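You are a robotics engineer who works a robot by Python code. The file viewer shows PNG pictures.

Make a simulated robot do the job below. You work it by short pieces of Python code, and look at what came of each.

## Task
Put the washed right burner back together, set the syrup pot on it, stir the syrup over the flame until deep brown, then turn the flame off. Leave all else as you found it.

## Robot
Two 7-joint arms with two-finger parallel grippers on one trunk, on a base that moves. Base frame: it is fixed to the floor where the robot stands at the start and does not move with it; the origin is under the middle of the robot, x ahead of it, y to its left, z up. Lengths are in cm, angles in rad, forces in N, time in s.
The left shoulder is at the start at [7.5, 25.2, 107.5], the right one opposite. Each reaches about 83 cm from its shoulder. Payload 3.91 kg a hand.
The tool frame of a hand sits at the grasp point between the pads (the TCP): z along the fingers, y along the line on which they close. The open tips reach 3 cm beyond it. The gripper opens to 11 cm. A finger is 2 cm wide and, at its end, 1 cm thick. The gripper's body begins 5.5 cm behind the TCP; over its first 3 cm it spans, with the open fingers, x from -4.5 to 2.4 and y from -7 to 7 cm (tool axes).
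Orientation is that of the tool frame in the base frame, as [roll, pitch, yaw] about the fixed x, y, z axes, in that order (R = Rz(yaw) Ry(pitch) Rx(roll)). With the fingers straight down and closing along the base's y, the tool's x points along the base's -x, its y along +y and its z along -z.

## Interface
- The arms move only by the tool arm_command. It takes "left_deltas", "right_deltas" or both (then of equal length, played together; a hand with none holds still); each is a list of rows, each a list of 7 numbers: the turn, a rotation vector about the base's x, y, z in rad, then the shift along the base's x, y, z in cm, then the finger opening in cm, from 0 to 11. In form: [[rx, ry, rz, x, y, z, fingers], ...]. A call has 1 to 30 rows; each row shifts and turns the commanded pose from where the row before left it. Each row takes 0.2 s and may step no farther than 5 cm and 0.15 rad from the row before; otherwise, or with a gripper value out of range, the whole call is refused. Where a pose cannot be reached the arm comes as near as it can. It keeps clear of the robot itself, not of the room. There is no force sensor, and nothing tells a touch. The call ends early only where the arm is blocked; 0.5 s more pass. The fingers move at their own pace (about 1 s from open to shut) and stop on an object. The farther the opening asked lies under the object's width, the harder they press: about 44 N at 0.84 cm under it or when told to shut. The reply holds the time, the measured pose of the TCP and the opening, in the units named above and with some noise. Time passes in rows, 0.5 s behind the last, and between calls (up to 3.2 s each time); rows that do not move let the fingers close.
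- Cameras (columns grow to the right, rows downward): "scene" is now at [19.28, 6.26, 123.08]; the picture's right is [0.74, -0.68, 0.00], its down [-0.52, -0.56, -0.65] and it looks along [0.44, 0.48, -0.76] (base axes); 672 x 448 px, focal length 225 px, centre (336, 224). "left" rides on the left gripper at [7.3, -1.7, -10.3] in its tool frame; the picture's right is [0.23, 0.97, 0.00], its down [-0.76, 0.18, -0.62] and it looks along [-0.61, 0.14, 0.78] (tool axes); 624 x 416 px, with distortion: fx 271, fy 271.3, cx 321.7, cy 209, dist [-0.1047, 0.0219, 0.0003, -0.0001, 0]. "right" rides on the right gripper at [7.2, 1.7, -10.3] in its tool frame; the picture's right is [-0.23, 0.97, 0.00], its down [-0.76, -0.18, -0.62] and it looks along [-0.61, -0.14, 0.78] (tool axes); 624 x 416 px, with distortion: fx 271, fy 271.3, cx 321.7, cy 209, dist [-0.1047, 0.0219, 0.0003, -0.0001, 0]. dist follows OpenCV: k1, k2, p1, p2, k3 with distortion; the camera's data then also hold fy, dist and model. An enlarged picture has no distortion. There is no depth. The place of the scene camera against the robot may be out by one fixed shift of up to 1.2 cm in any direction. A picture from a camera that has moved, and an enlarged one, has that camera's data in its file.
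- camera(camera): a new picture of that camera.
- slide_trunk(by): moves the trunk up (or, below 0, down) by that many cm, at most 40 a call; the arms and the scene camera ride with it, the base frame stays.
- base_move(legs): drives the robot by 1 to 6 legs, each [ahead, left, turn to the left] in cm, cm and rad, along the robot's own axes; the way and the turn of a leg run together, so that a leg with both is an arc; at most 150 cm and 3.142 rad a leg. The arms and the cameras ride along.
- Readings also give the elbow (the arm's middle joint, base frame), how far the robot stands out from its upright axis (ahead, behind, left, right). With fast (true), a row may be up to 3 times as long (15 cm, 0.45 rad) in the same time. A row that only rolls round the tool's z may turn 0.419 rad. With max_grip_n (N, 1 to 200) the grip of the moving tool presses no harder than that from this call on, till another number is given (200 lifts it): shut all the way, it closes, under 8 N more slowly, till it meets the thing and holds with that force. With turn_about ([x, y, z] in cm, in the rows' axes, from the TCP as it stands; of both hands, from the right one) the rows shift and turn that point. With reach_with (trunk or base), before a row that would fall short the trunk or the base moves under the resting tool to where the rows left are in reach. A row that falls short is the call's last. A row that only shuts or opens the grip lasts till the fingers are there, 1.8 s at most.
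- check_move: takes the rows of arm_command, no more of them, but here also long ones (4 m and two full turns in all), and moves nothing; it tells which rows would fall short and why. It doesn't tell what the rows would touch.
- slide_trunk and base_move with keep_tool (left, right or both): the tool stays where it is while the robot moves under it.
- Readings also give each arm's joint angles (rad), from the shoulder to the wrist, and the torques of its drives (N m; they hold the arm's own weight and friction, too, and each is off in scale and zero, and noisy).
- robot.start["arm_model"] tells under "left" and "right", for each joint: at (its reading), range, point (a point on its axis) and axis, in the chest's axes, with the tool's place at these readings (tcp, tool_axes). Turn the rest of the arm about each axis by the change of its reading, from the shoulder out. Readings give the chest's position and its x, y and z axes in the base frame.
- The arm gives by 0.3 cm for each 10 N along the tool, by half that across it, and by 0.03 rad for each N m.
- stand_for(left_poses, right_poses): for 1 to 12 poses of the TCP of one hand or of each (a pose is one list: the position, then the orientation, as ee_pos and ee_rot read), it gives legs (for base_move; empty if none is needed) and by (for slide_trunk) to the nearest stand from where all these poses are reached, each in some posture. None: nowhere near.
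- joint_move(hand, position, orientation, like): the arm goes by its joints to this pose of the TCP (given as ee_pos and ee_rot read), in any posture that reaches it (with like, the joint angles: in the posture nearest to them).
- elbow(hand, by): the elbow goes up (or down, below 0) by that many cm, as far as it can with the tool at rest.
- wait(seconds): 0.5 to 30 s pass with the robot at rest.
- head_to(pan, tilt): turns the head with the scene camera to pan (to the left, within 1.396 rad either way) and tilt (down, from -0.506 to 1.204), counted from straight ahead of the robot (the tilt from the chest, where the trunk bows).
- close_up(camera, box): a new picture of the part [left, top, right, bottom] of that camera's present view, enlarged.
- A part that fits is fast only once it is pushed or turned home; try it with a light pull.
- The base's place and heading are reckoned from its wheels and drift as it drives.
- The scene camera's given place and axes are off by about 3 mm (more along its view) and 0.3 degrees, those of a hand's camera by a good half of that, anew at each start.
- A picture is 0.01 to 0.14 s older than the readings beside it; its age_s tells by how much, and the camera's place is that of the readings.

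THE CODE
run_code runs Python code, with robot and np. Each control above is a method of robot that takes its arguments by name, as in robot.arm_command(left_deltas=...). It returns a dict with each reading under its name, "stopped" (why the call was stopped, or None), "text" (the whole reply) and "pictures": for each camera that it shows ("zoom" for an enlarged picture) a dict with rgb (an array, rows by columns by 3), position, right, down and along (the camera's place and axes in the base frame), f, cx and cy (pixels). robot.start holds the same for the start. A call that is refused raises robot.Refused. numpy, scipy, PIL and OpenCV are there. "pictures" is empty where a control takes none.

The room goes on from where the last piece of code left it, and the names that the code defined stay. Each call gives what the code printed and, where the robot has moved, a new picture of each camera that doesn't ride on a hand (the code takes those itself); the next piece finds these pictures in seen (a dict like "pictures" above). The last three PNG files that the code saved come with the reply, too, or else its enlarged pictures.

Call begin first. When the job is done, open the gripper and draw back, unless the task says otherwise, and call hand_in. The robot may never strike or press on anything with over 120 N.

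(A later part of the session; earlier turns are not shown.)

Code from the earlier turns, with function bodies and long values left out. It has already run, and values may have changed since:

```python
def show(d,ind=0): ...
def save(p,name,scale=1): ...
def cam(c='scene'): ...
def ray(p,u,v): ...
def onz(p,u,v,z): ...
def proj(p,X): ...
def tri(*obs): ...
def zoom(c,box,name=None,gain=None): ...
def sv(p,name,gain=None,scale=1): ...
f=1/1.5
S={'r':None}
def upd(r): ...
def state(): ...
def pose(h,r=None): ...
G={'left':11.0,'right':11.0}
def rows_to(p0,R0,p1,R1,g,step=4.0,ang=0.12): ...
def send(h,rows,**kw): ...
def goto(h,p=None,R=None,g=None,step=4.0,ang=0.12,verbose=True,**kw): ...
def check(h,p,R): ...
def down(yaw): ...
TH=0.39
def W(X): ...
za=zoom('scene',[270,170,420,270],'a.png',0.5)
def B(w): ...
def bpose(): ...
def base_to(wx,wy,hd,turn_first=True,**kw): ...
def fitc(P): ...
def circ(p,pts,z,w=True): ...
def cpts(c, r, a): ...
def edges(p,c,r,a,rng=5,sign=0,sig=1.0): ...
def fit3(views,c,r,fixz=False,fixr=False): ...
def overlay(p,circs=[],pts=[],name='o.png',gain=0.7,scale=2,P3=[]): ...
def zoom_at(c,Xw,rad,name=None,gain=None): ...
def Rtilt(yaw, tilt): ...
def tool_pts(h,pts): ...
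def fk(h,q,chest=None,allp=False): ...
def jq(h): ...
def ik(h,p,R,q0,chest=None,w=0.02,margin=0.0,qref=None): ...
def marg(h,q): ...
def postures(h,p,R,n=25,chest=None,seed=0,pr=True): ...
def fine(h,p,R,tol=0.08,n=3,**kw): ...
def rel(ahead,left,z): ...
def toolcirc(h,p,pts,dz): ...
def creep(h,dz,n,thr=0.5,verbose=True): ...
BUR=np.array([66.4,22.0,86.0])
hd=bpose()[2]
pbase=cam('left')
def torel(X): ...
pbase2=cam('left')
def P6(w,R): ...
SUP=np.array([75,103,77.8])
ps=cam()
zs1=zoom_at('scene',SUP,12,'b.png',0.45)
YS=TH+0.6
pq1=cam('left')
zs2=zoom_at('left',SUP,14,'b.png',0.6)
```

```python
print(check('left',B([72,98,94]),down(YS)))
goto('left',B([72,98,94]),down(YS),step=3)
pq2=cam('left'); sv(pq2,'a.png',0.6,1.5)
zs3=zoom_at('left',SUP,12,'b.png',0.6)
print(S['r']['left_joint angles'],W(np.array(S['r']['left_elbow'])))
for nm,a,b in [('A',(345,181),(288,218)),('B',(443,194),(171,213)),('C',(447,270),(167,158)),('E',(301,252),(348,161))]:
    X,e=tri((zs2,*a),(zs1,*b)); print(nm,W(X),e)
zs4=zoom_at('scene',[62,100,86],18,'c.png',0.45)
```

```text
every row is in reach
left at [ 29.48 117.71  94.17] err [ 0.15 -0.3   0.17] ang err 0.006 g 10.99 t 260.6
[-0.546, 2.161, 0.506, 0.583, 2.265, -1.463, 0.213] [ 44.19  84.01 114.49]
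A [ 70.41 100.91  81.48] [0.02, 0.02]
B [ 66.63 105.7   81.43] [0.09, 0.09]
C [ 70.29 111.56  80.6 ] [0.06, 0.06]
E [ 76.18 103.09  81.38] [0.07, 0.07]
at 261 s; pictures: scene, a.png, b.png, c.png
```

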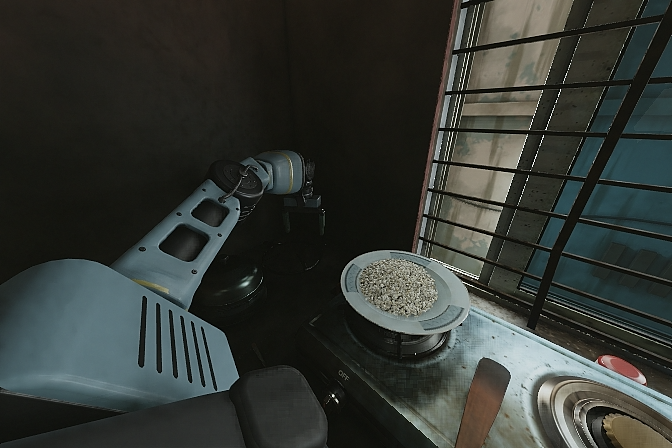

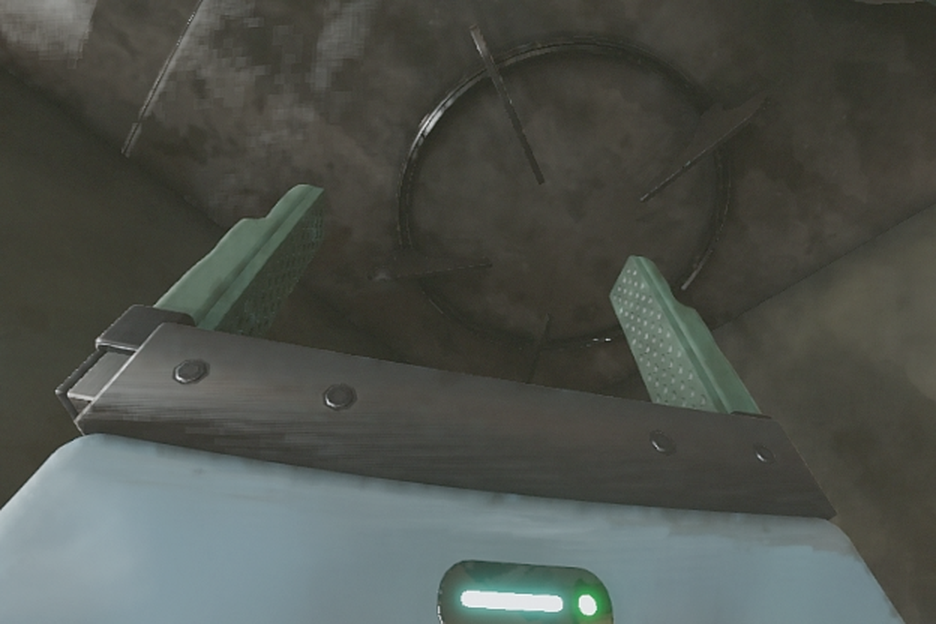

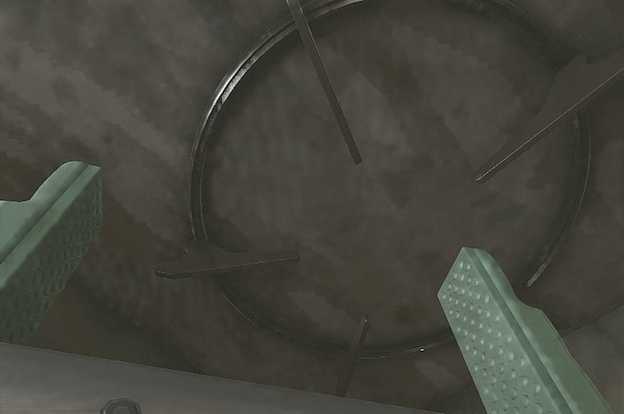

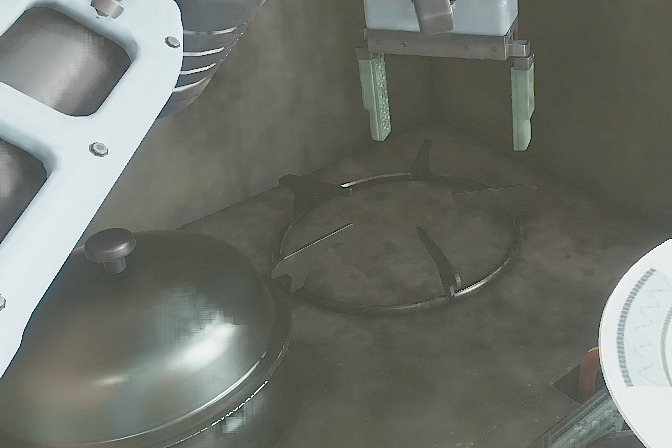

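```python
tips={}
for nm,ob in [('A',[(zs2,345,181),(zs1,288,218),(zs3,359,163)]),('B',[(zs2,443,194),(zs1,171,213),(zs3,477,182)]),('E',[(zs2,301,252),(zs1,348,161),(zs3,299,259)]),('D',[(zs2,362,298),(zs3,366,317)]),
   ('Aout',[(zs2,274,52),(zs1,358,318),(pq2,474*f,29*f)]),('Eout',[(zs2,180,263),(zs3,155,271)]),('Bout',[(zs2,561,92),(zs1,29,300),(pq2,765*f,101*f)])]:
    X,e=tri(*ob); tips[nm]=W(X); print(nm,W(X),e)
print(fitc([tips[k] for k in 'ABED']))
ro2=[(209,190),(235,118),(380,40),(470,62),(549,165),(400,329)]
ro3=[(188,190),(215,105),(591,130),(560,255),(400,356)]
for z in (78,78.4,78.8): print(z,circ(zs2,ro2,z),circ(zs3,ro3,z))
print('knob',W(tri((zs4,110,241),(za,370,45))[0]))
for z in (84,85,86): print(z,circ(pq1,[(u*f,v*f) for u,v in [(636,20),(665,120),(760,165),(850,155),(920,118)]],z))
```

```text
A [ 70.23 100.78  81.67] [0.09, 0.1, 0.14]
B [ 66.43 105.49  81.72] [0.09, 0.2, 0.19]
E [ 76.11 103.06  81.43] [0.1, 0.04, 0.06]
D [ 75.34 108.25  82.5 ] [0.05, 0.05]
Aout [67.91 92.53 81.06] [0.18, 0.07, 0.15]
Eout [82.14 97.78 82.41] [0.0, 0.0]
Bout [ 58.03 105.02  81.11] [0.1, 0.31, 0.32]
(array([ 71.5 , 105.36]), np.float64(4.950151864152116), np.float64(0.20329307946609365))
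78 (array([ 71.72, 106.02]), np.float64(11.83), np.float64(0.14)) (array([ 71.57, 106.1 ]), np.float64(11.99), np.float64(0.1))
78.4 (array([ 71.57, 105.79]), np.float64(11.7), np.float64(0.14)) (array([ 71.5 , 105.89]), np.float64(11.81), np.float64(0.1))
78.8 (array([ 71.42, 105.57]), np.float64(11.56), np.float64(0.14)) (array([ 71.43, 105.68]), np.float64(11.63), np.float64(0.1))
knob [42.94 90.58 98.05]
84 (array([40.89, 98.22]), np.float64(12.84), np.float64(0.37))
85 (array([41.53, 97.81]), np.float64(12.39), np.float64(0.35))
86 (array([42.16, 97.41]), np.float64(11.93), np.float64(0.34))
at 261 s; pictures: none, as the robot has not moved
```

```python
SUP=np.array([71.5,105.6,77.8])
dA=(tips['A']-tips['Aout'])[:2]; dA/=np.linalg.norm(dA); YA=TH+np.arctan2(dA[1],dA[0]); print(dA,YA-TH)
gp=np.r_[tips['A'][:2]-dA*2.8,82.6]
print(gp,check('left',B(gp),down(YA)))
goto('left',B(gp+[0,0,6]),down(YA),step=2.5,g=4)
print(S['r']['left_joint angles'],W(np.array(S['r']['left_elbow'])))
pq3=cam('left'); overlay(pq3,[(SUP+[0,0,0.6],11.75)],P3=[tips[k] for k in tips]+tool_pts('left',[[a,b*2,3] for a in (-1,1) for b in (-1,1)]),name='a.png',gain=0.6)
zs4=zoom_at('scene',[62,100,88],20,'c.png',0.45)
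```

```text
[0.27 0.96] 1.29678007301932
[69.47 98.08 82.6 ] every row is in reach
left at [ 27.01 117.43  88.62] err [0.04 0.3  0.02] ang err 0.004 g 4.02 t 262.3
[-0.485, 2.065, 0.403, 0.805, 2.244, -1.299, 0.965] [ 41.93  86.47 114.08]
at 262 s; pictures: scene, a.png, c.png
```

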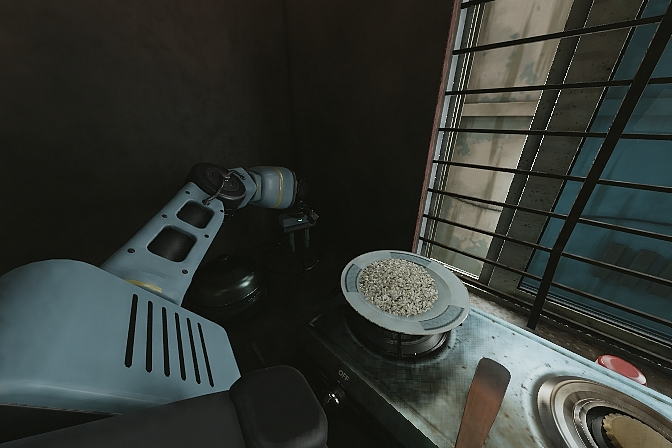

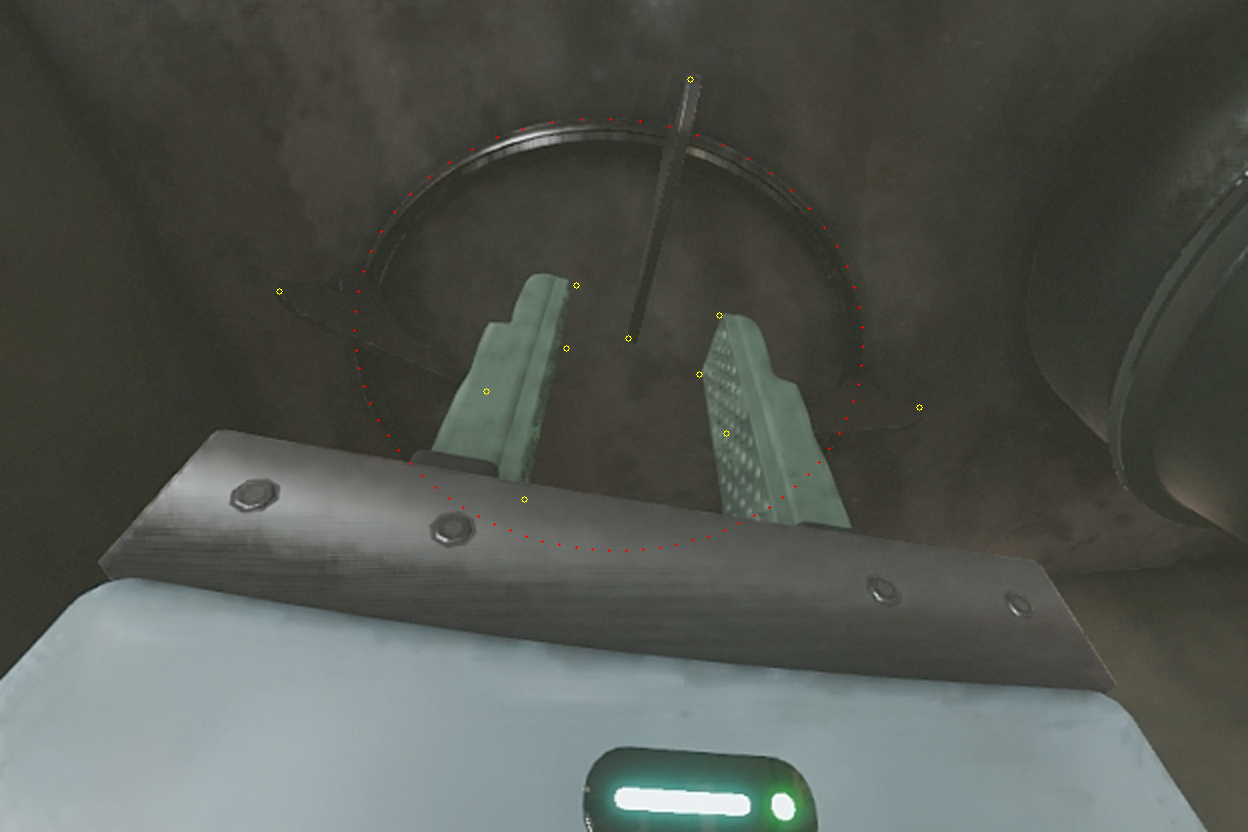

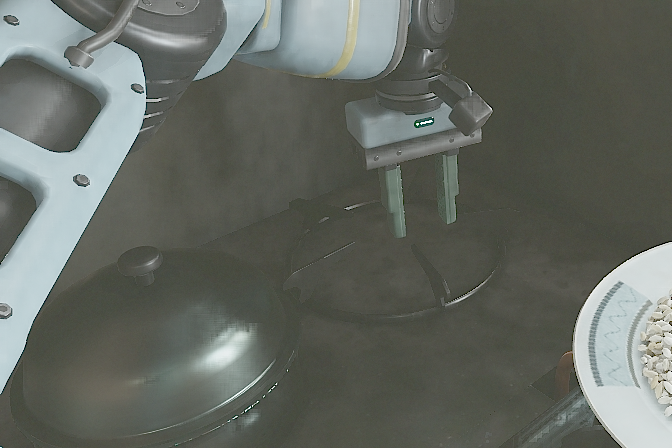

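```python
gp=np.r_[tips['A'][:2]-dA*3.0+np.array([-0.1,0.03]),82.2]
goto('left',B(gp),down(YA),step=1.5,g=2.5)
fine('left',B(gp),down(YA),tol=0.15)
zoom('left',[190,20,470,280],'a.png',0.6)
G['left']=0
r=send('left',[[0]*6+[0]]); r=upd(robot.wait(seconds=1)); print(r['left_gripper_width'],r['left_joint torques'])
pg0=cam('left')
r=send('left',[[0,0,0,0,0,0.5,0]]*6); print(r['left_gripper_width'],W(pose('left')[0]),r['left_joint torques'])
pg1=cam('left')
sv(np.hstack([pg0['rgb'],pg1['rgb']]),'b.png',0.6)
zs4=zoom_at('scene',[70,104,82],14,'c.png',0.45)
```

```text
left at [ 26.71 116.94  82.18] err [-0.18  0.02 -0.02] ang err 0.005 g 2.51 t 263.8
left fine W [69.27 97.9  82.24] err [-0.05 -0.02  0.04] ang 0.007 g 2.51 t 265.1
0.39 [14.1, 6.74, 4.07, -4.31, 0.26, -0.01, -0.49]
0.39 [69.21 97.98 85.13] [14.08, 9.93, 5.01, -5.02, 0.15, -0.06, -0.33]
at 269 s; pictures: scene, a.png, b.png, c.png
```

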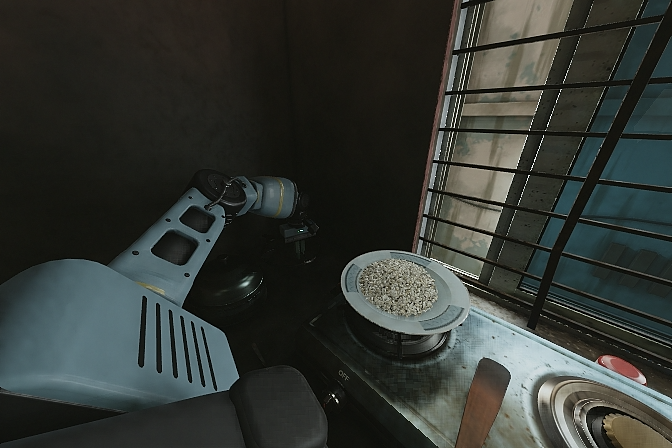

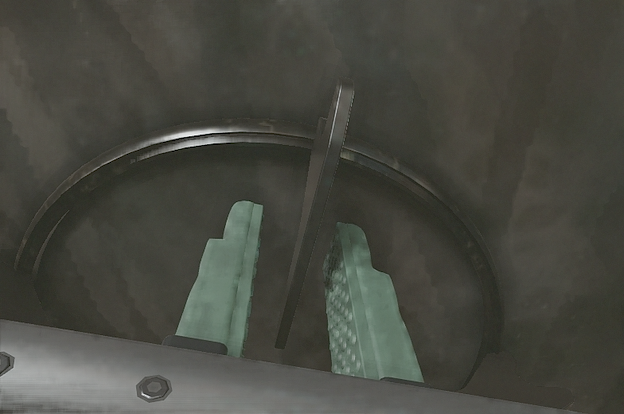

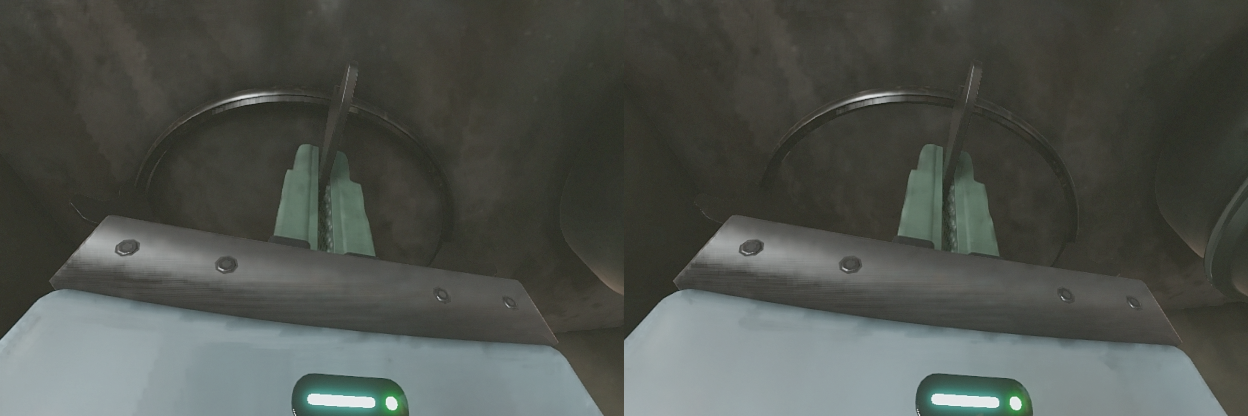

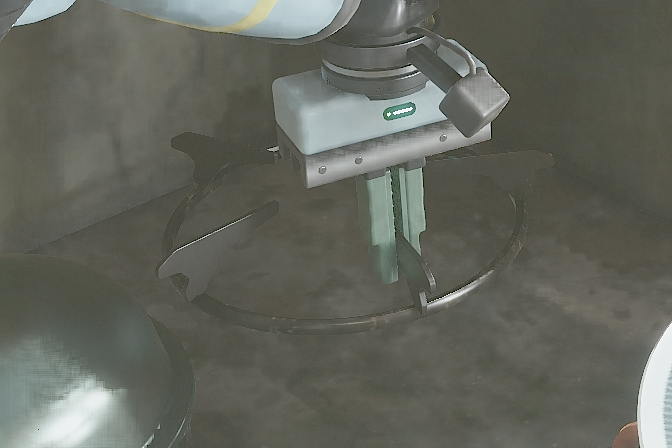

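```python
goto('left',B([68,96,98]),down(YA),step=2.5)
goto('left',B([62,88,110]),down(YA),step=2.5)
YP=TH+0.35
goto('left',B([54,62,110]),down(YP-0.2),step=2.5,ang=0.08)
pg2=cam('left')
print(S['r']['left_gripper_width'],S['r']['left_joint angles'])
base_to(3,-2,TH)
robot.head_to(pan=0.35,tilt=0.55)
pg3=cam('left'); sv(np.hstack([pg2['rgb'],pg3['rgb']]),'b.png',0.7)
print(S['r']['text'])
```

```text
left at [ 26.41 114.34  97.93] err [ 0.01 -0.3  -0.07] ang err 0.005 g 0.39 t 270.3
left at [ 23.91 105.21 110.04] err [0.02 0.25 0.04] ang err 0.008 g 0.39 t 272.2
left at [ 26.3   77.76 110.02] err [-0.07 -0.11  0.02] ang err 0.011 g 0.39 t 275.7
0.39 [0.318, 2.246, 0.567, 2.021, 2.278, -1.513, 1.047]
base W [ 2.41 -1.19] hd 0.382 t 280.5
t: 280.5
left_ee_pos: [27.41, 44.69, 109.98]
left_ee_rot: [-3.138, -0.005, -2.421]
left_gripper_width: 0.39
left_joint angles: [0.318, 2.239, 0.569, 2.021, 2.274, -1.51, 1.037]
left_joint torques: [10.35, 8.6, 6.84, -4.93, 0.02, 0.09, -0.31]
left_elbow: [-2.38, 52.23, 128.87]
right_ee_pos: [52.73, -17.14, 107.73]
right_ee_rot: [3.137, -0.006, -2.755]
right_gripper_width: 10.99
right_joint angles: [-0.415, 1.932, 1.456, 2.037, 1.986, -1.878, 0.876]
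right_joint torques: [11.28, 6.05, 6.66, -2.75, -0.06, 0.11, 0.06]
right_elbow: [41.29, -44.21, 116.16]
trunk travel left (down, up): [-34.5, 16.9]
robot x, y, heading: [2.68, -0.19, 0.382]
stands out: [45.3, 30.7, 58.4, 62.3]
chest position: [7.91, 2.11, 109.3]
chest axes: [[0.7948, 0.3201, -0.5155], [-0.3736, 0.9276, 0.0], [0.4782, 0.1926, 0.8569]]
head pan, tilt: [0.948, 0.45]
at 282 s; pictures: scene, b.png
```

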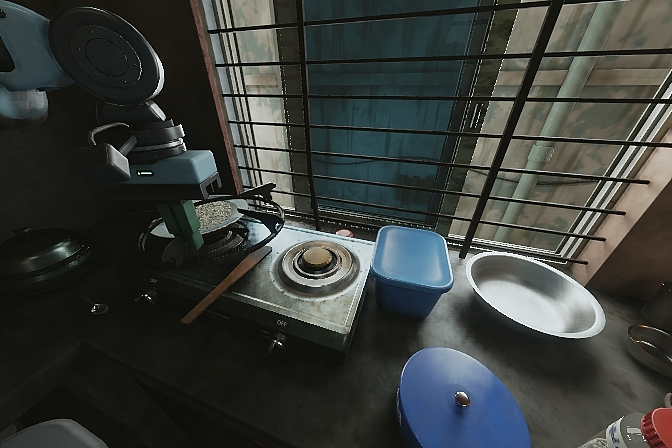

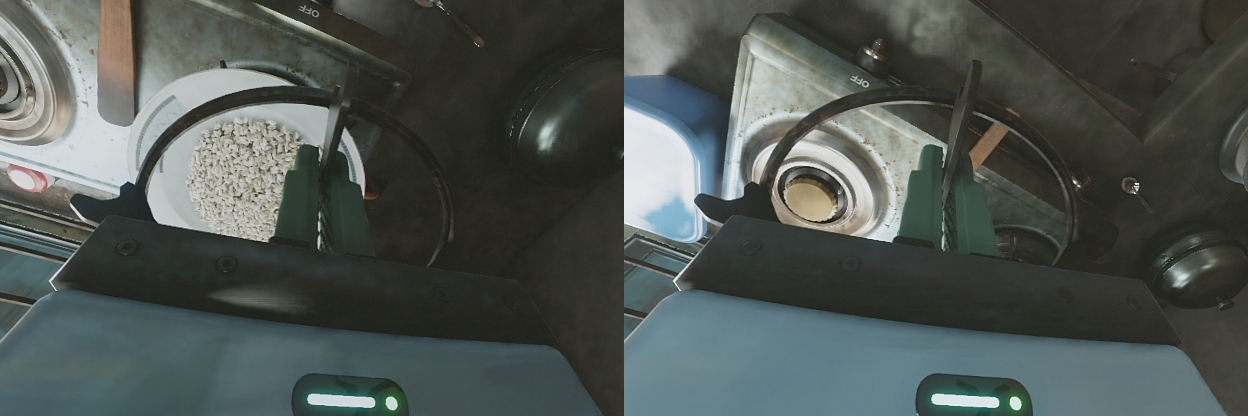

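```python
zb0=zoom_at('scene',BUR+[0,0,1],11,'c.png',0.8)
dP=np.array([np.cos(YP-TH),np.sin(YP-TH),0])
tgt=BUR-8.0*dP
print(check('left',B(tgt+[0,0,4.4]),down(YP)))
goto('left',B(tgt+[0,0,20]),down(YP),step=2.5)
goto('left',B(tgt+[0,0,12]),down(YP),step=2)
print(S['r']['left_joint angles'])
zh=zoom('left',[110,10,500,270],'a.png',0.8)
z=zoom_at('scene',BUR+[0,0,5],14,'b.png',0.8)
```

```text
every row is in reach
left at [ 47.07  40.22 106.1 ] err [-0.07  0.02  0.1 ] ang err 0.004 g 0.39 t 284.3
left at [47.36 40.16 97.9 ] err [ 0.22 -0.04 -0.1 ] ang err 0.004 g 0.39 t 285.8
[-0.623, 2.529, 1.227, 1.55, 1.901, -1.484, 1.22]
at 286 s; pictures: scene, c.png, a.png, b.png
```

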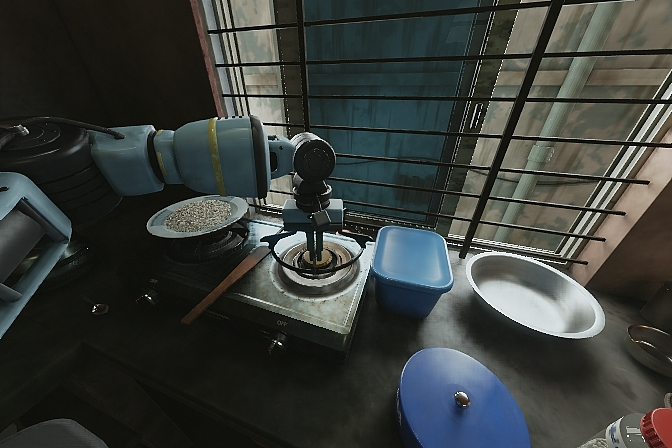

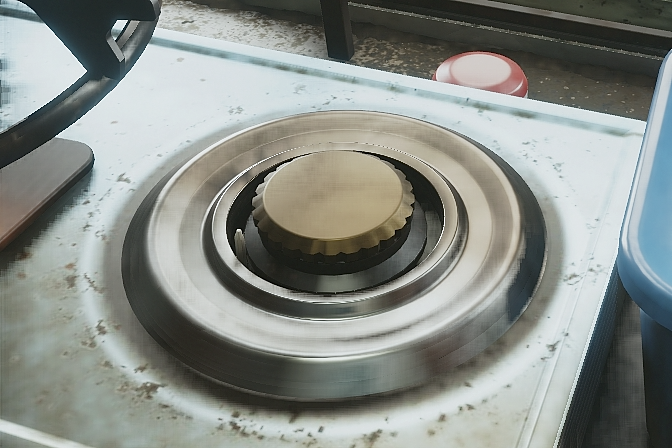

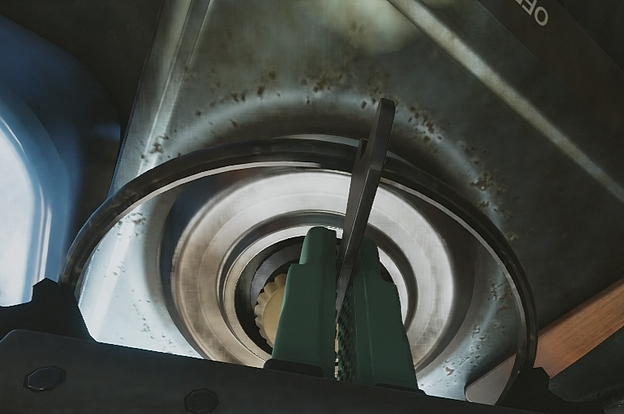

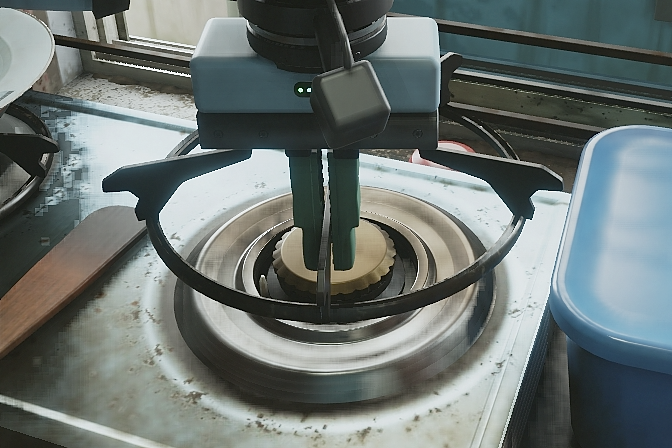

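```python
tcp=W(pose('left')[0]); print(tcp)
ringo=[(58,283),(120,191),(200,151),(290,140),(440,185),(520,262),(537,330)]
ringi=[(76,292),(130,208),(200,174),(290,166),(440,205),(505,275),(519,330)]
for dz in (-3.9,-4.1,-4.3): print('ring',dz,circ(zh,ringo,tcp[2]+dz),circ(zh,ringi,tcp[2]+dz))
print('tray outer',circ(zh,[(158,265),(170,205),(320,134),(400,158),(175,330),(200,358)],86.05))
print('tray shoulder',circ(zh,[(172,275),(215,200),(320,170),(455,270),(430,355),(205,352)],86.75))
print('collar',circ(zh,[(235,295),(260,255),(300,236),(250,335),(395,283)],87.25))
print('scene tray',circ(zb0,[(121,270),(160,345),(320,402),(480,352),(548,240),(340,110)],86.05), 'cap',circ(zb0,[(263,195),(335,151),(403,195),(330,239)],88.9))
for dz in (-3.9,-4.1,-4.3): print('scene ring',circ(z,[(146,225),(200,291),(330,322),(460,292),(526,215),(500,135),(185,135)],tcp[2]+dz))
```

```text
[59.07 19.14 97.9 ]
ring -3.9 (array([66.92, 21.97]), np.float64(12.04), np.float64(0.06)) (array([66.86, 21.91]), np.float64(11.25), np.float64(0.11))
ring -4.1 (array([67.11, 22.06]), np.float64(12.21), np.float64(0.06)) (array([67.05, 22.  ]), np.float64(11.4), np.float64(0.12))
ring -4.3 (array([67.31, 22.16]), np.float64(12.38), np.float64(0.06)) (array([67.25, 22.1 ]), np.float64(11.56), np.float64(0.12))
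tray outer (array([67.2 , 22.69]), np.float64(11.0), np.float64(0.17))
tray shoulder (array([67.34, 22.7 ]), np.float64(9.58), np.float64(0.11))
collar (array([66.93, 22.61]), np.float64(5.48), np.float64(0.09))
scene tray (array([66.98, 22.53]), np.float64(10.56), np.float64(0.12)) cap (array([66.69, 22.45]), np.float64(3.36), np.float64(0.04))
scene ring (array([66.79, 21.93]), np.float64(11.75), np.float64(0.22))
scene ring (array([67.05, 22.05]), np.float64(11.82), np.float64(0.22))
scene ring (array([67.3 , 22.17]), np.float64(11.9), np.float64(0.22))
at 286 s; pictures: none, as the robot has not moved
```

```python
T2=np.array([59.05,19.7,92.0])
goto('left',B(T2),down(YP),step=1.5)
fine('left',B(T2),down(YP),tol=0.1)
print(S['r']['left_joint angles'],S['r']['left_joint torques'])
zh=zoom('left',[110,10,500,270],'a.png',0.7)
z=zoom_at('scene',BUR+[0,0,2],11,'b.png',0.8)
```

```text
left at [47.09 40.5  92.25] err [-0.04 -0.17  0.25] ang err 0.008 g 0.39 t 287.1
left fine W [58.9  19.76 92.07] err [-0.15  0.06  0.07] ang 0.004 g 0.39 t 289.0
[-0.695, 2.512, 1.162, 1.592, 1.836, -1.368, 1.237] [19.49, 1.52, 8.19, -2.1, 0.11, -0.04, -0.41]
at 289 s; pictures: scene, a.png, b.png
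```

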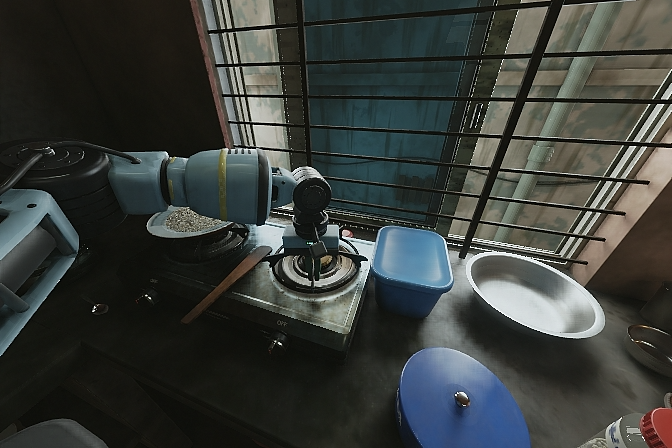

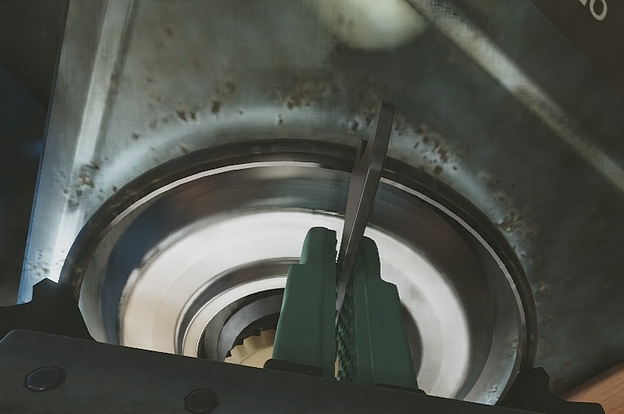

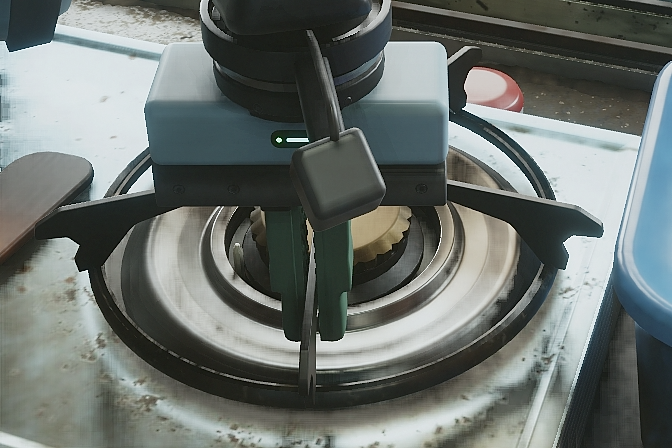

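```python
tcp=W(pose('left')[0])
for dz in (-3.9,-4.1,-4.3): print('scene ring',circ(z,[(88,275),(150,362),(300,408),(450,376),(540,305),(556,200),(500,130),(110,188)],tcp[2]+dz))
print('scene collar',circ(z,[(222,240),(255,290),(400,283),(441,225)],87.25),circ(zb0,[(226,225),(260,280),(330,293),(410,270),(445,210),(335,143)],87.25))
print('hand ring',circ(zh,ringo,tcp[2]-3.9))
print('hand collar',circ(zh,[(198,350),(220,310),(280,287)],87.25),circ(zh,[(118,320),(170,240),(290,208),(430,260),(475,340)],86.75))
overlay(z,[(np.array([66.98,22.53,86.05]),10.6),(np.array([66.98,22.53,tcp[2]-4.1]),11.8)],name='a.png')
```

```text
scene ring (array([66.47, 22.51]), np.float64(11.58), np.float64(0.12))
scene ring (array([66.68, 22.62]), np.float64(11.64), np.float64(0.13))
scene ring (array([66.89, 22.72]), np.float64(11.7), np.float64(0.13))
scene collar (array([67.1 , 22.68]), np.float64(5.46), np.float64(0.09)) (array([67.14, 22.62]), np.float64(5.57), np.float64(0.2))
hand ring (array([66.66, 22.47]), np.float64(11.86), np.float64(0.06))
hand collar (array([66.91, 22.4 ]), np.float64(5.5), np.float64(0.0)) (array([67.63, 22.71]), np.float64(9.83), np.float64(0.05))
at 289 s; pictures: a.png
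```

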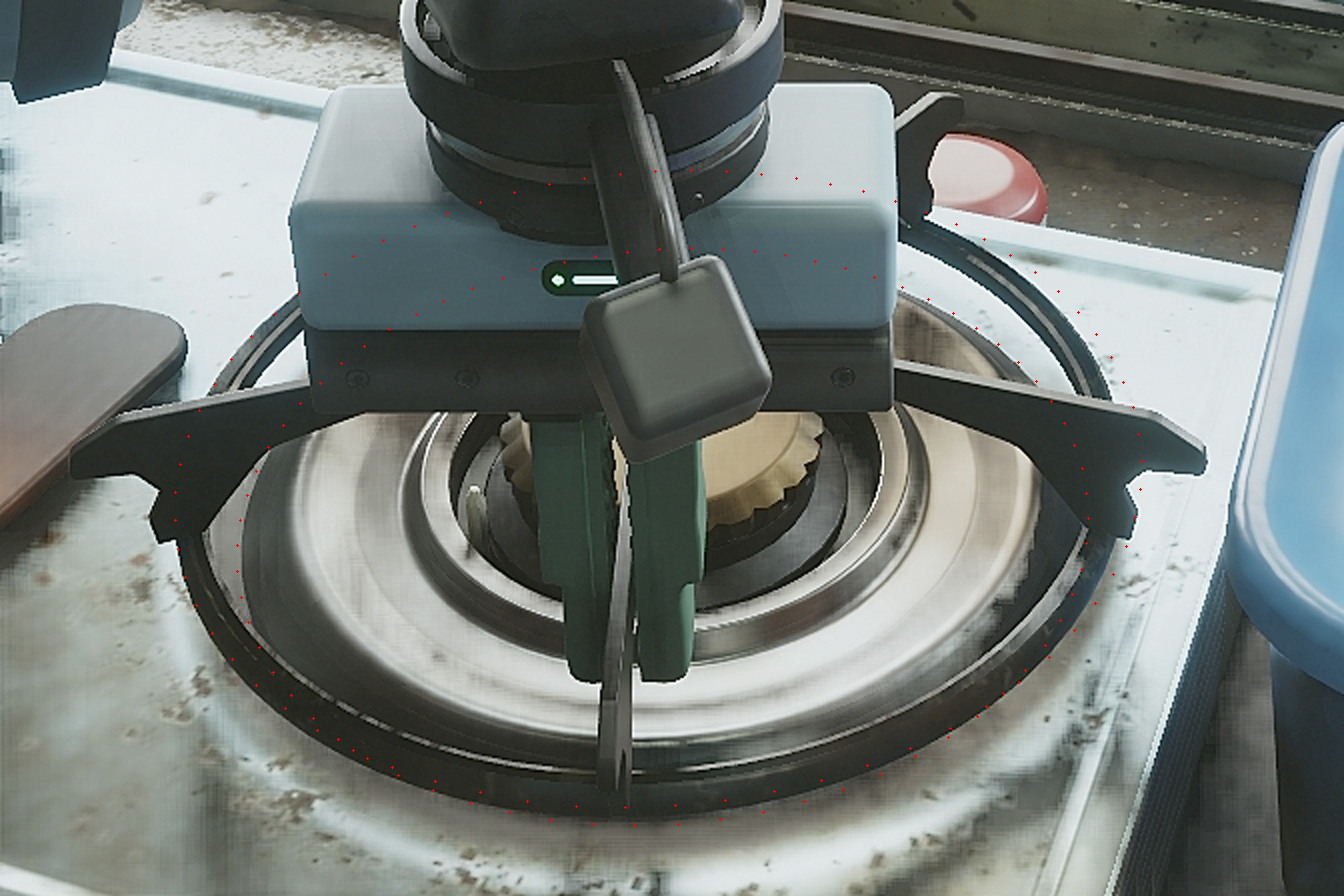

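```python
T2=np.array([59.2,19.6,91.0])
goto('left',B(T2),down(YP),step=0.5)
fine('left',B(T2),down(YP),tol=0.1)
print(creep('left',-0.2,7))
zh=zoom('left',[110,10,500,270],'a.png',0.7)
z=zoom_at('scene',BUR+[0,0,2],11,'b.png',0.8)
```

```text
left at [47.27 40.85 90.86] err [-0.03  0.21 -0.14] ang err 0.006 g 0.39 t 289.8
left fine W [59.24 19.62 90.84] err [ 0.04  0.02 -0.16] ang 0.007 g 0.39 t 291.2
[59.21 19.63 90.86] [19.27, 0.69, 8.4, -1.73, -0.08, 0.04, -0.3]
True
at 292 s; pictures: scene, a.png, b.png
```

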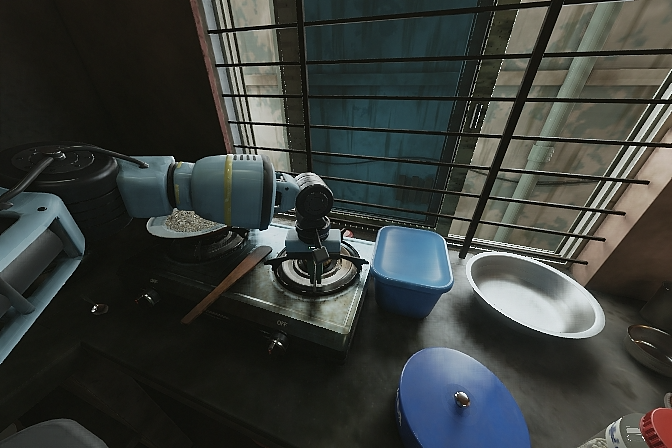

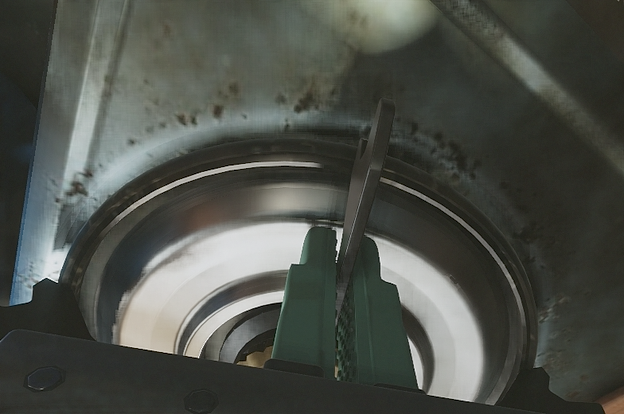

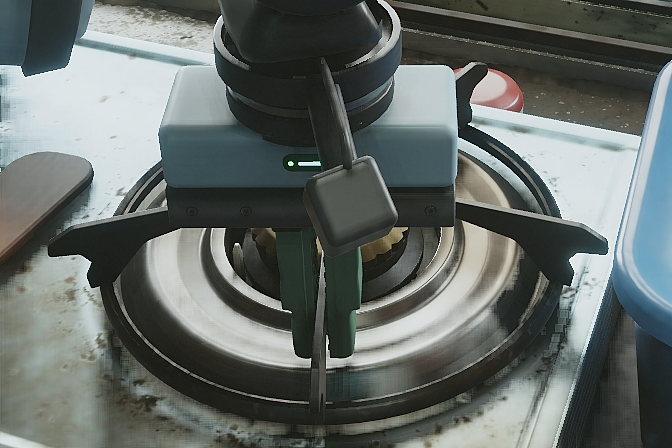

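```python
for i in range(5):
    r=send('left',[[0,0,0,0,0,-0.2,0]]); print(W(pose('left')[0]),r['left_joint torques'])
    if r['left_joint torques'][0]<15: break
zh=zoom('left',[110,10,500,270],'a.png',0.7)
z=zoom_at('scene',BUR+[0,0,2],11,'b.png',0.8)
```

```text
[59.25 19.55 90.67] [19.43, 1.25, 8.57, -1.54, -0.14, 0.18, -0.23]
[59.22 19.68 90.35] [19.17, 2.07, 8.66, -1.6, -0.03, 0.04, -0.37]
[59.22 19.68 90.34] [18.26, 1.01, 7.79, -0.79, 0.1, 0.19, -0.34]
[59.23 19.7  90.32] [16.39, 2.23, 6.94, -0.84, 0.16, 0.09, -0.38]
[59.24 19.71 90.31] [14.03, 2.18, 5.42, 0.63, 0.61, 0.21, -0.33]
at 294 s; pictures: scene, a.png, b.png
```

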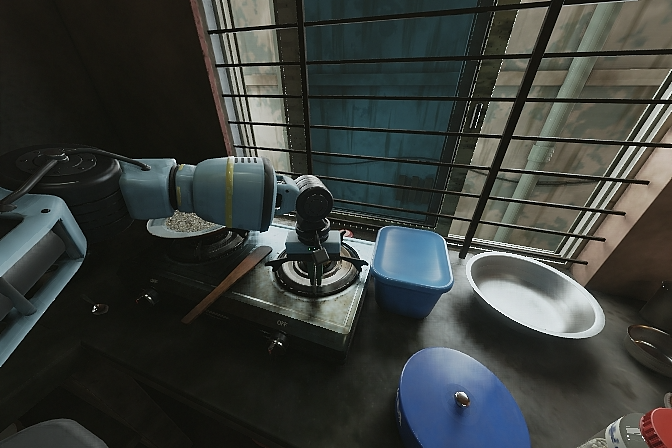

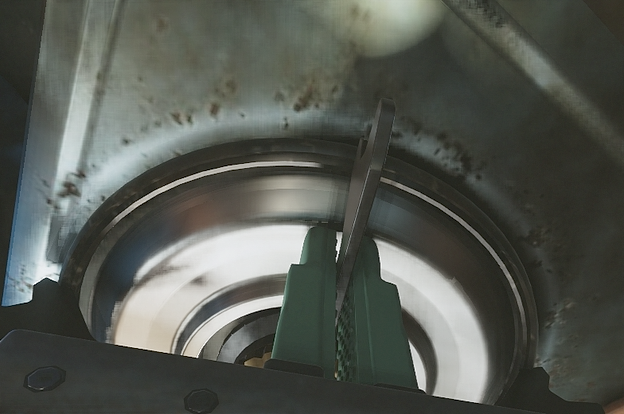

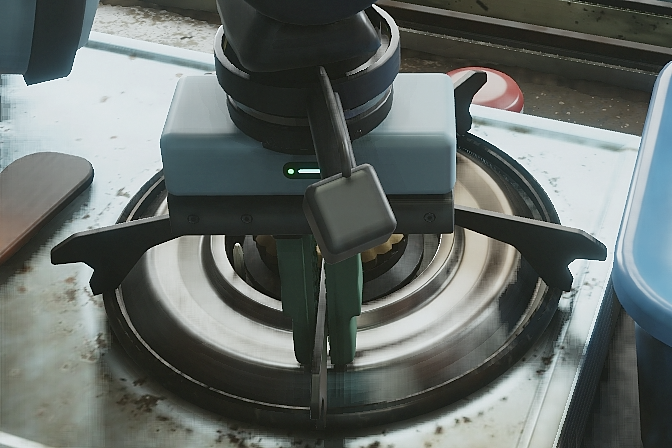

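```python
r=send('left',[[0,0,0,0,0,0.45,0]])
G['left']=2.5
r=send('left',[[0]*6+[2.5]]); print(r['left_gripper_width'])
r=send('left',[[0,0,0,0,0,1.5,2.5]]*5)
goto('left',B([63,25,104]),down(TH+0.2),step=3,g=11)
zh=zoom_at('left',BUR+[0,0,1],14,'a.png',0.7)
z=zoom_at('scene',BUR+[0,0,2],11,'b.png',0.8)
print(S['r']['left_joint angles'])
```

```text
2.46
left at [ 48.57  47.23 104.2 ] err [-0.19  0.16  0.2 ] ang err 0.005 g 11.02 t 297.6
[-0.562, 2.529, 1.246, 1.276, 1.946, -1.637, 0.822]
at 298 s; pictures: scene, a.png, b.png
```

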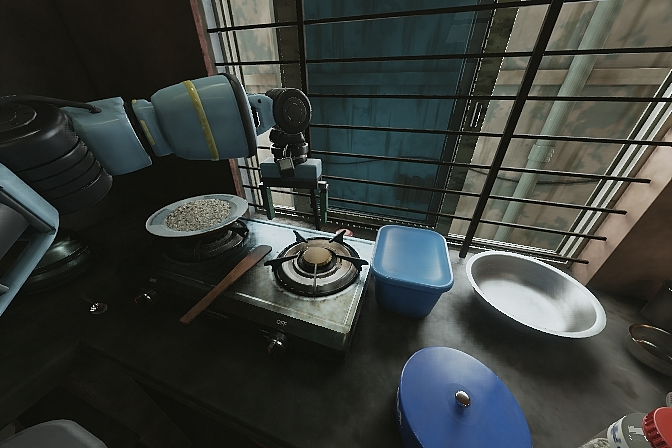

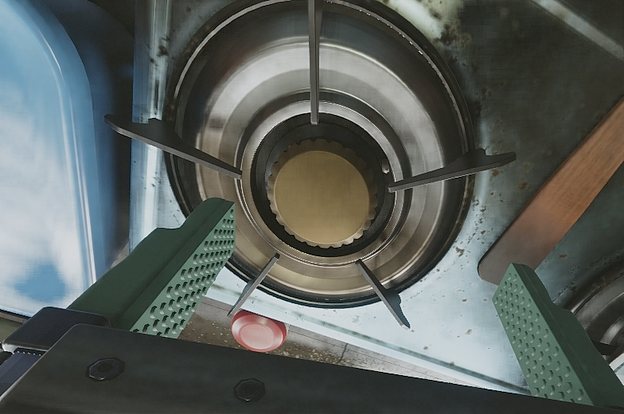

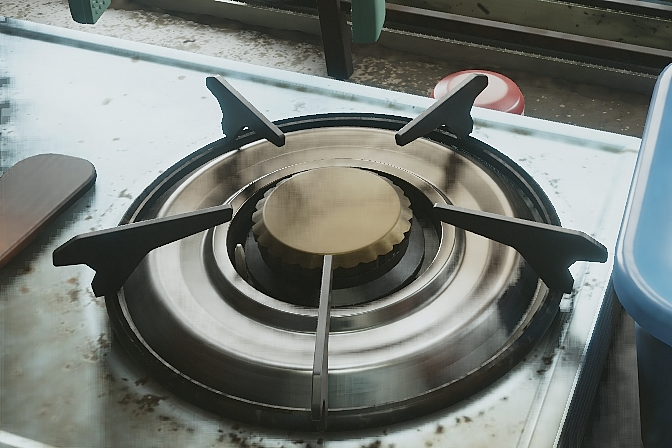

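```python
P=[]
for a,b in [((315,123),(328,256)),((389,188),(231,207)),((358,261),(281,137)),((278,255),(398,137)),((241,175),(435,206))]:
    X,e=tri((zh,*a),(z,*b)); P.append(W(X)); print(W(X),e)
print(fitc(P))
print('cap',circ(zh,[(274,197),(322,150),(369,197),(322,243)],88.9),circ(z,[(263,211),(335,167),(402,210),(330,255)],88.9))
goto('left',B([50,36,104]),down(TH),step=3)
psp1=cam('left'); sv(psp1,'a.png',0.7,1.5)
zsp=zoom_at('scene',[55,40,87],17,'b.png',0.7)
```

```text
[61.67 20.35 90.62] [0.01, 0.01]
[63.28 26.04 90.61] [0.01, 0.01]
[69.26 26.34 90.52] [0.03, 0.03]
[71.29 20.69 90.53] [0.04, 0.04]
[66.51 17.   90.69] [0.01, 0.01]
(array([66.44, 22.09]), np.float64(5.0740658426194605), np.float64(0.027333743701506208))
cap (array([66.64, 22.29]), np.float64(3.43), np.float64(0.0)) (array([66.66, 22.4 ]), np.float64(3.39), np.float64(0.02))
left at [ 32.91  52.25 103.88] err [ 0.35 -0.06 -0.12] ang err 0.006 g 11.02 t 299.3
at 299 s; pictures: scene, a.png, b.png
```

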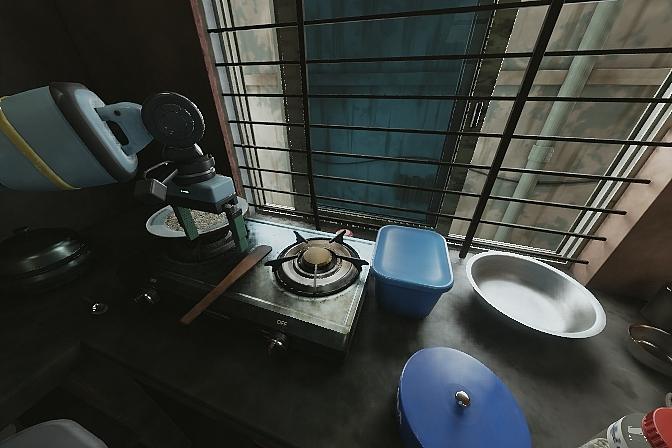

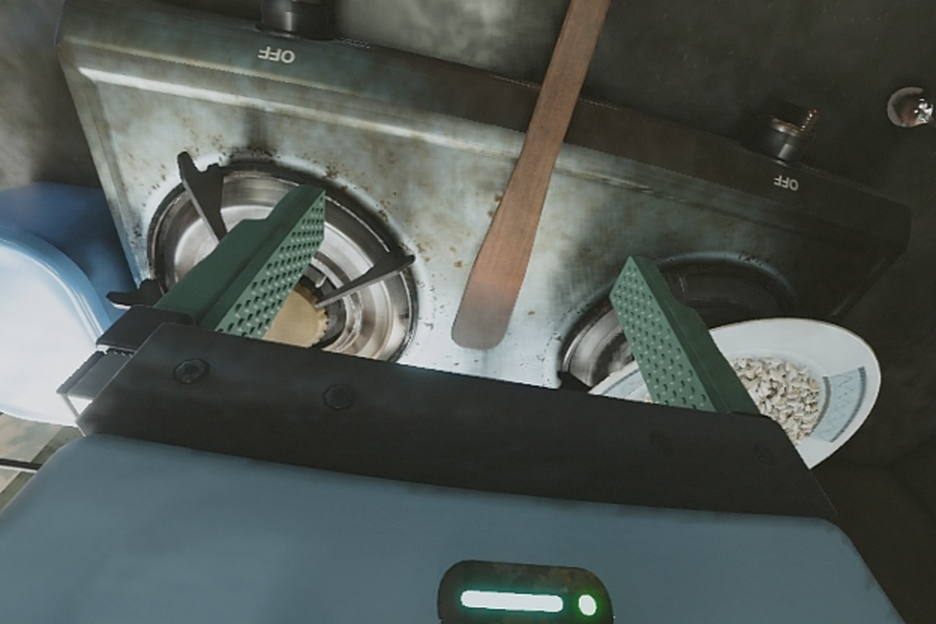

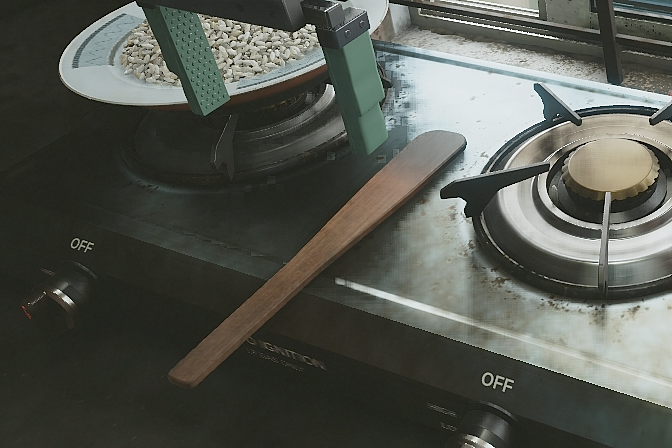

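```python
zk3=zoom('scene',[215,290,320,360],'c.png',0.5)
hd=bpose()[2]
goto('left',rel(40,35,108),down(hd))
base_to(0,25,TH)
base_to(5,33,TH+1.3)
robot.head_to(pan=0,tilt=0.7)
POT=np.array([19,85.5,77.8])
zp1=zoom_at('scene',POT+[0,0,4],12,'a.png',0.55)
print(S['r']['text'])
```

```text
left at [ 26.51  47.2  108.  ] err [-0.24  0.01  0.  ] ang err 0.010 g 11.02 t 300.3
base W [ 0.1  25.72] hd 0.395 t 303.6
base W [ 5.17 32.75] hd 1.719 t 308.2
t: 308.2
left_ee_pos: [-48.26, 66.47, 107.93]
left_ee_rot: [3.134, -0.001, -1.422]
left_gripper_width: 11.02
left_joint angles: [-0.236, 1.948, 1.26, 2.037, 2.016, -1.831, 0.859]
left_joint torques: [10.21, 7.92, 6.59, -2.25, 0.27, -0.07, -0.33]
left_elbow: [-65.4, 42.49, 118.08]
right_ee_pos: [20.63, 76.55, 107.65]
right_ee_rot: [3.139, -0.006, -1.426]
right_gripper_width: 10.99
right_joint angles: [-0.412, 1.932, 1.459, 2.033, 1.99, -1.883, 0.876]
right_joint torques: [11.0, 5.73, 6.63, -2.96, -0.01, 0.05, 0.02]
right_elbow: [43.86, 59.32, 116.07]
trunk travel left (down, up): [-34.4, 17.1]
robot x, y, heading: [-7.67, 32.26, 1.719]
stands out: [45.4, 30.7, 62.3, 62.2]
chest position: [-8.95, 37.86, 109.07]
chest axes: [[-0.1223, 0.8467, -0.5178], [-0.9897, -0.1429, 0.0002], [-0.0738, 0.5125, 0.8555]]
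head pan, tilt: [0.353, 0.55]
at 309 s; pictures: scene, c.png, a.png
```

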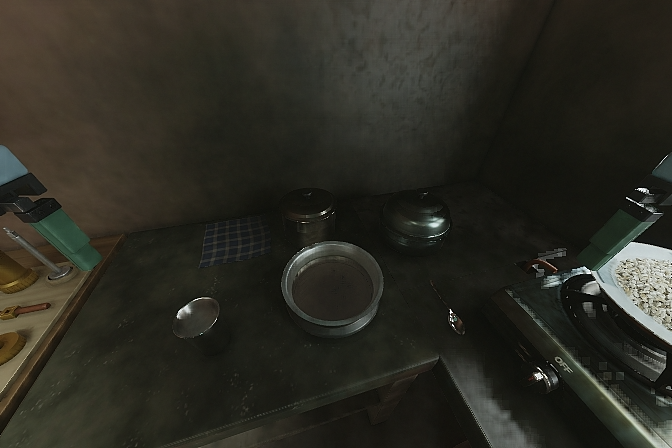

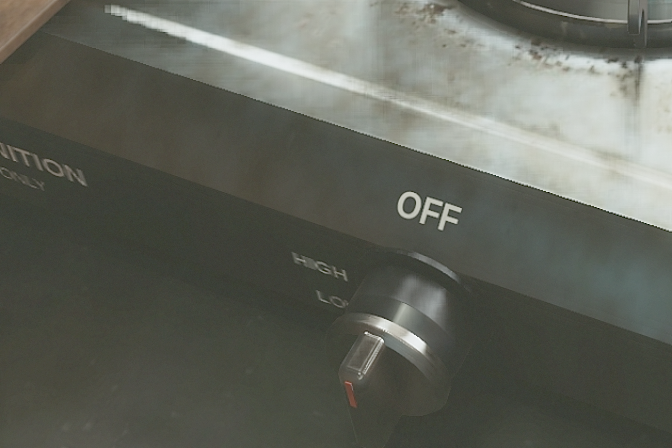

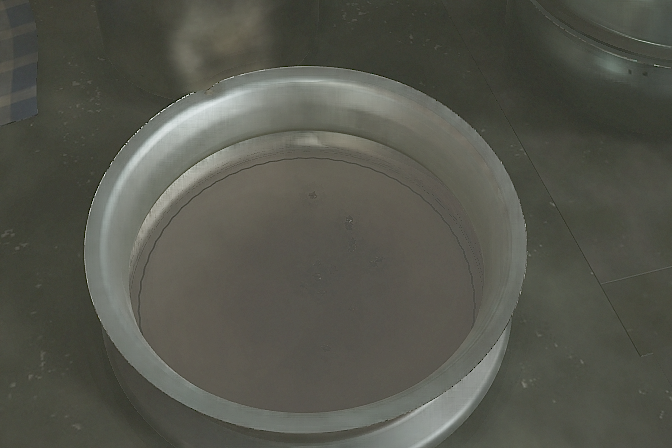

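```python
print('tumbler',W(onz(seen['scene'],196,317,87)),W(onz(seen['scene'],212,342,77.8)))
goto('left',B([-8,64,100]),Rtilt(TH+0.75,0.3))
goto('left',B([-3,67,87]),Rtilt(TH+0.7,0.6),step=3)
pp1=cam('left'); sv(pp1,'b.png',0.6,1.5)
zp2=zoom_at('left',POT+[0,0,3],9.5,'a.png',0.6)
print(S['r']['left_joint angles'])
```

```text
tumbler [-8.86 79.95 87.  ] [-9.22 79.56 77.8 ]
left at [-38.19  60.23 102.8 ] err [-6.46  4.08  2.8 ] ang err 0.250 g 11.02 t 310.7
left at [-38.14  60.3  102.77] err [-9.89 -0.53 15.77] ang err 0.497 g 11.02 t 311.1
[-0.215, 1.915, 1.286, 2.51, 1.986, -1.52, 0.916]
at 311 s; pictures: scene, b.png, a.png
```

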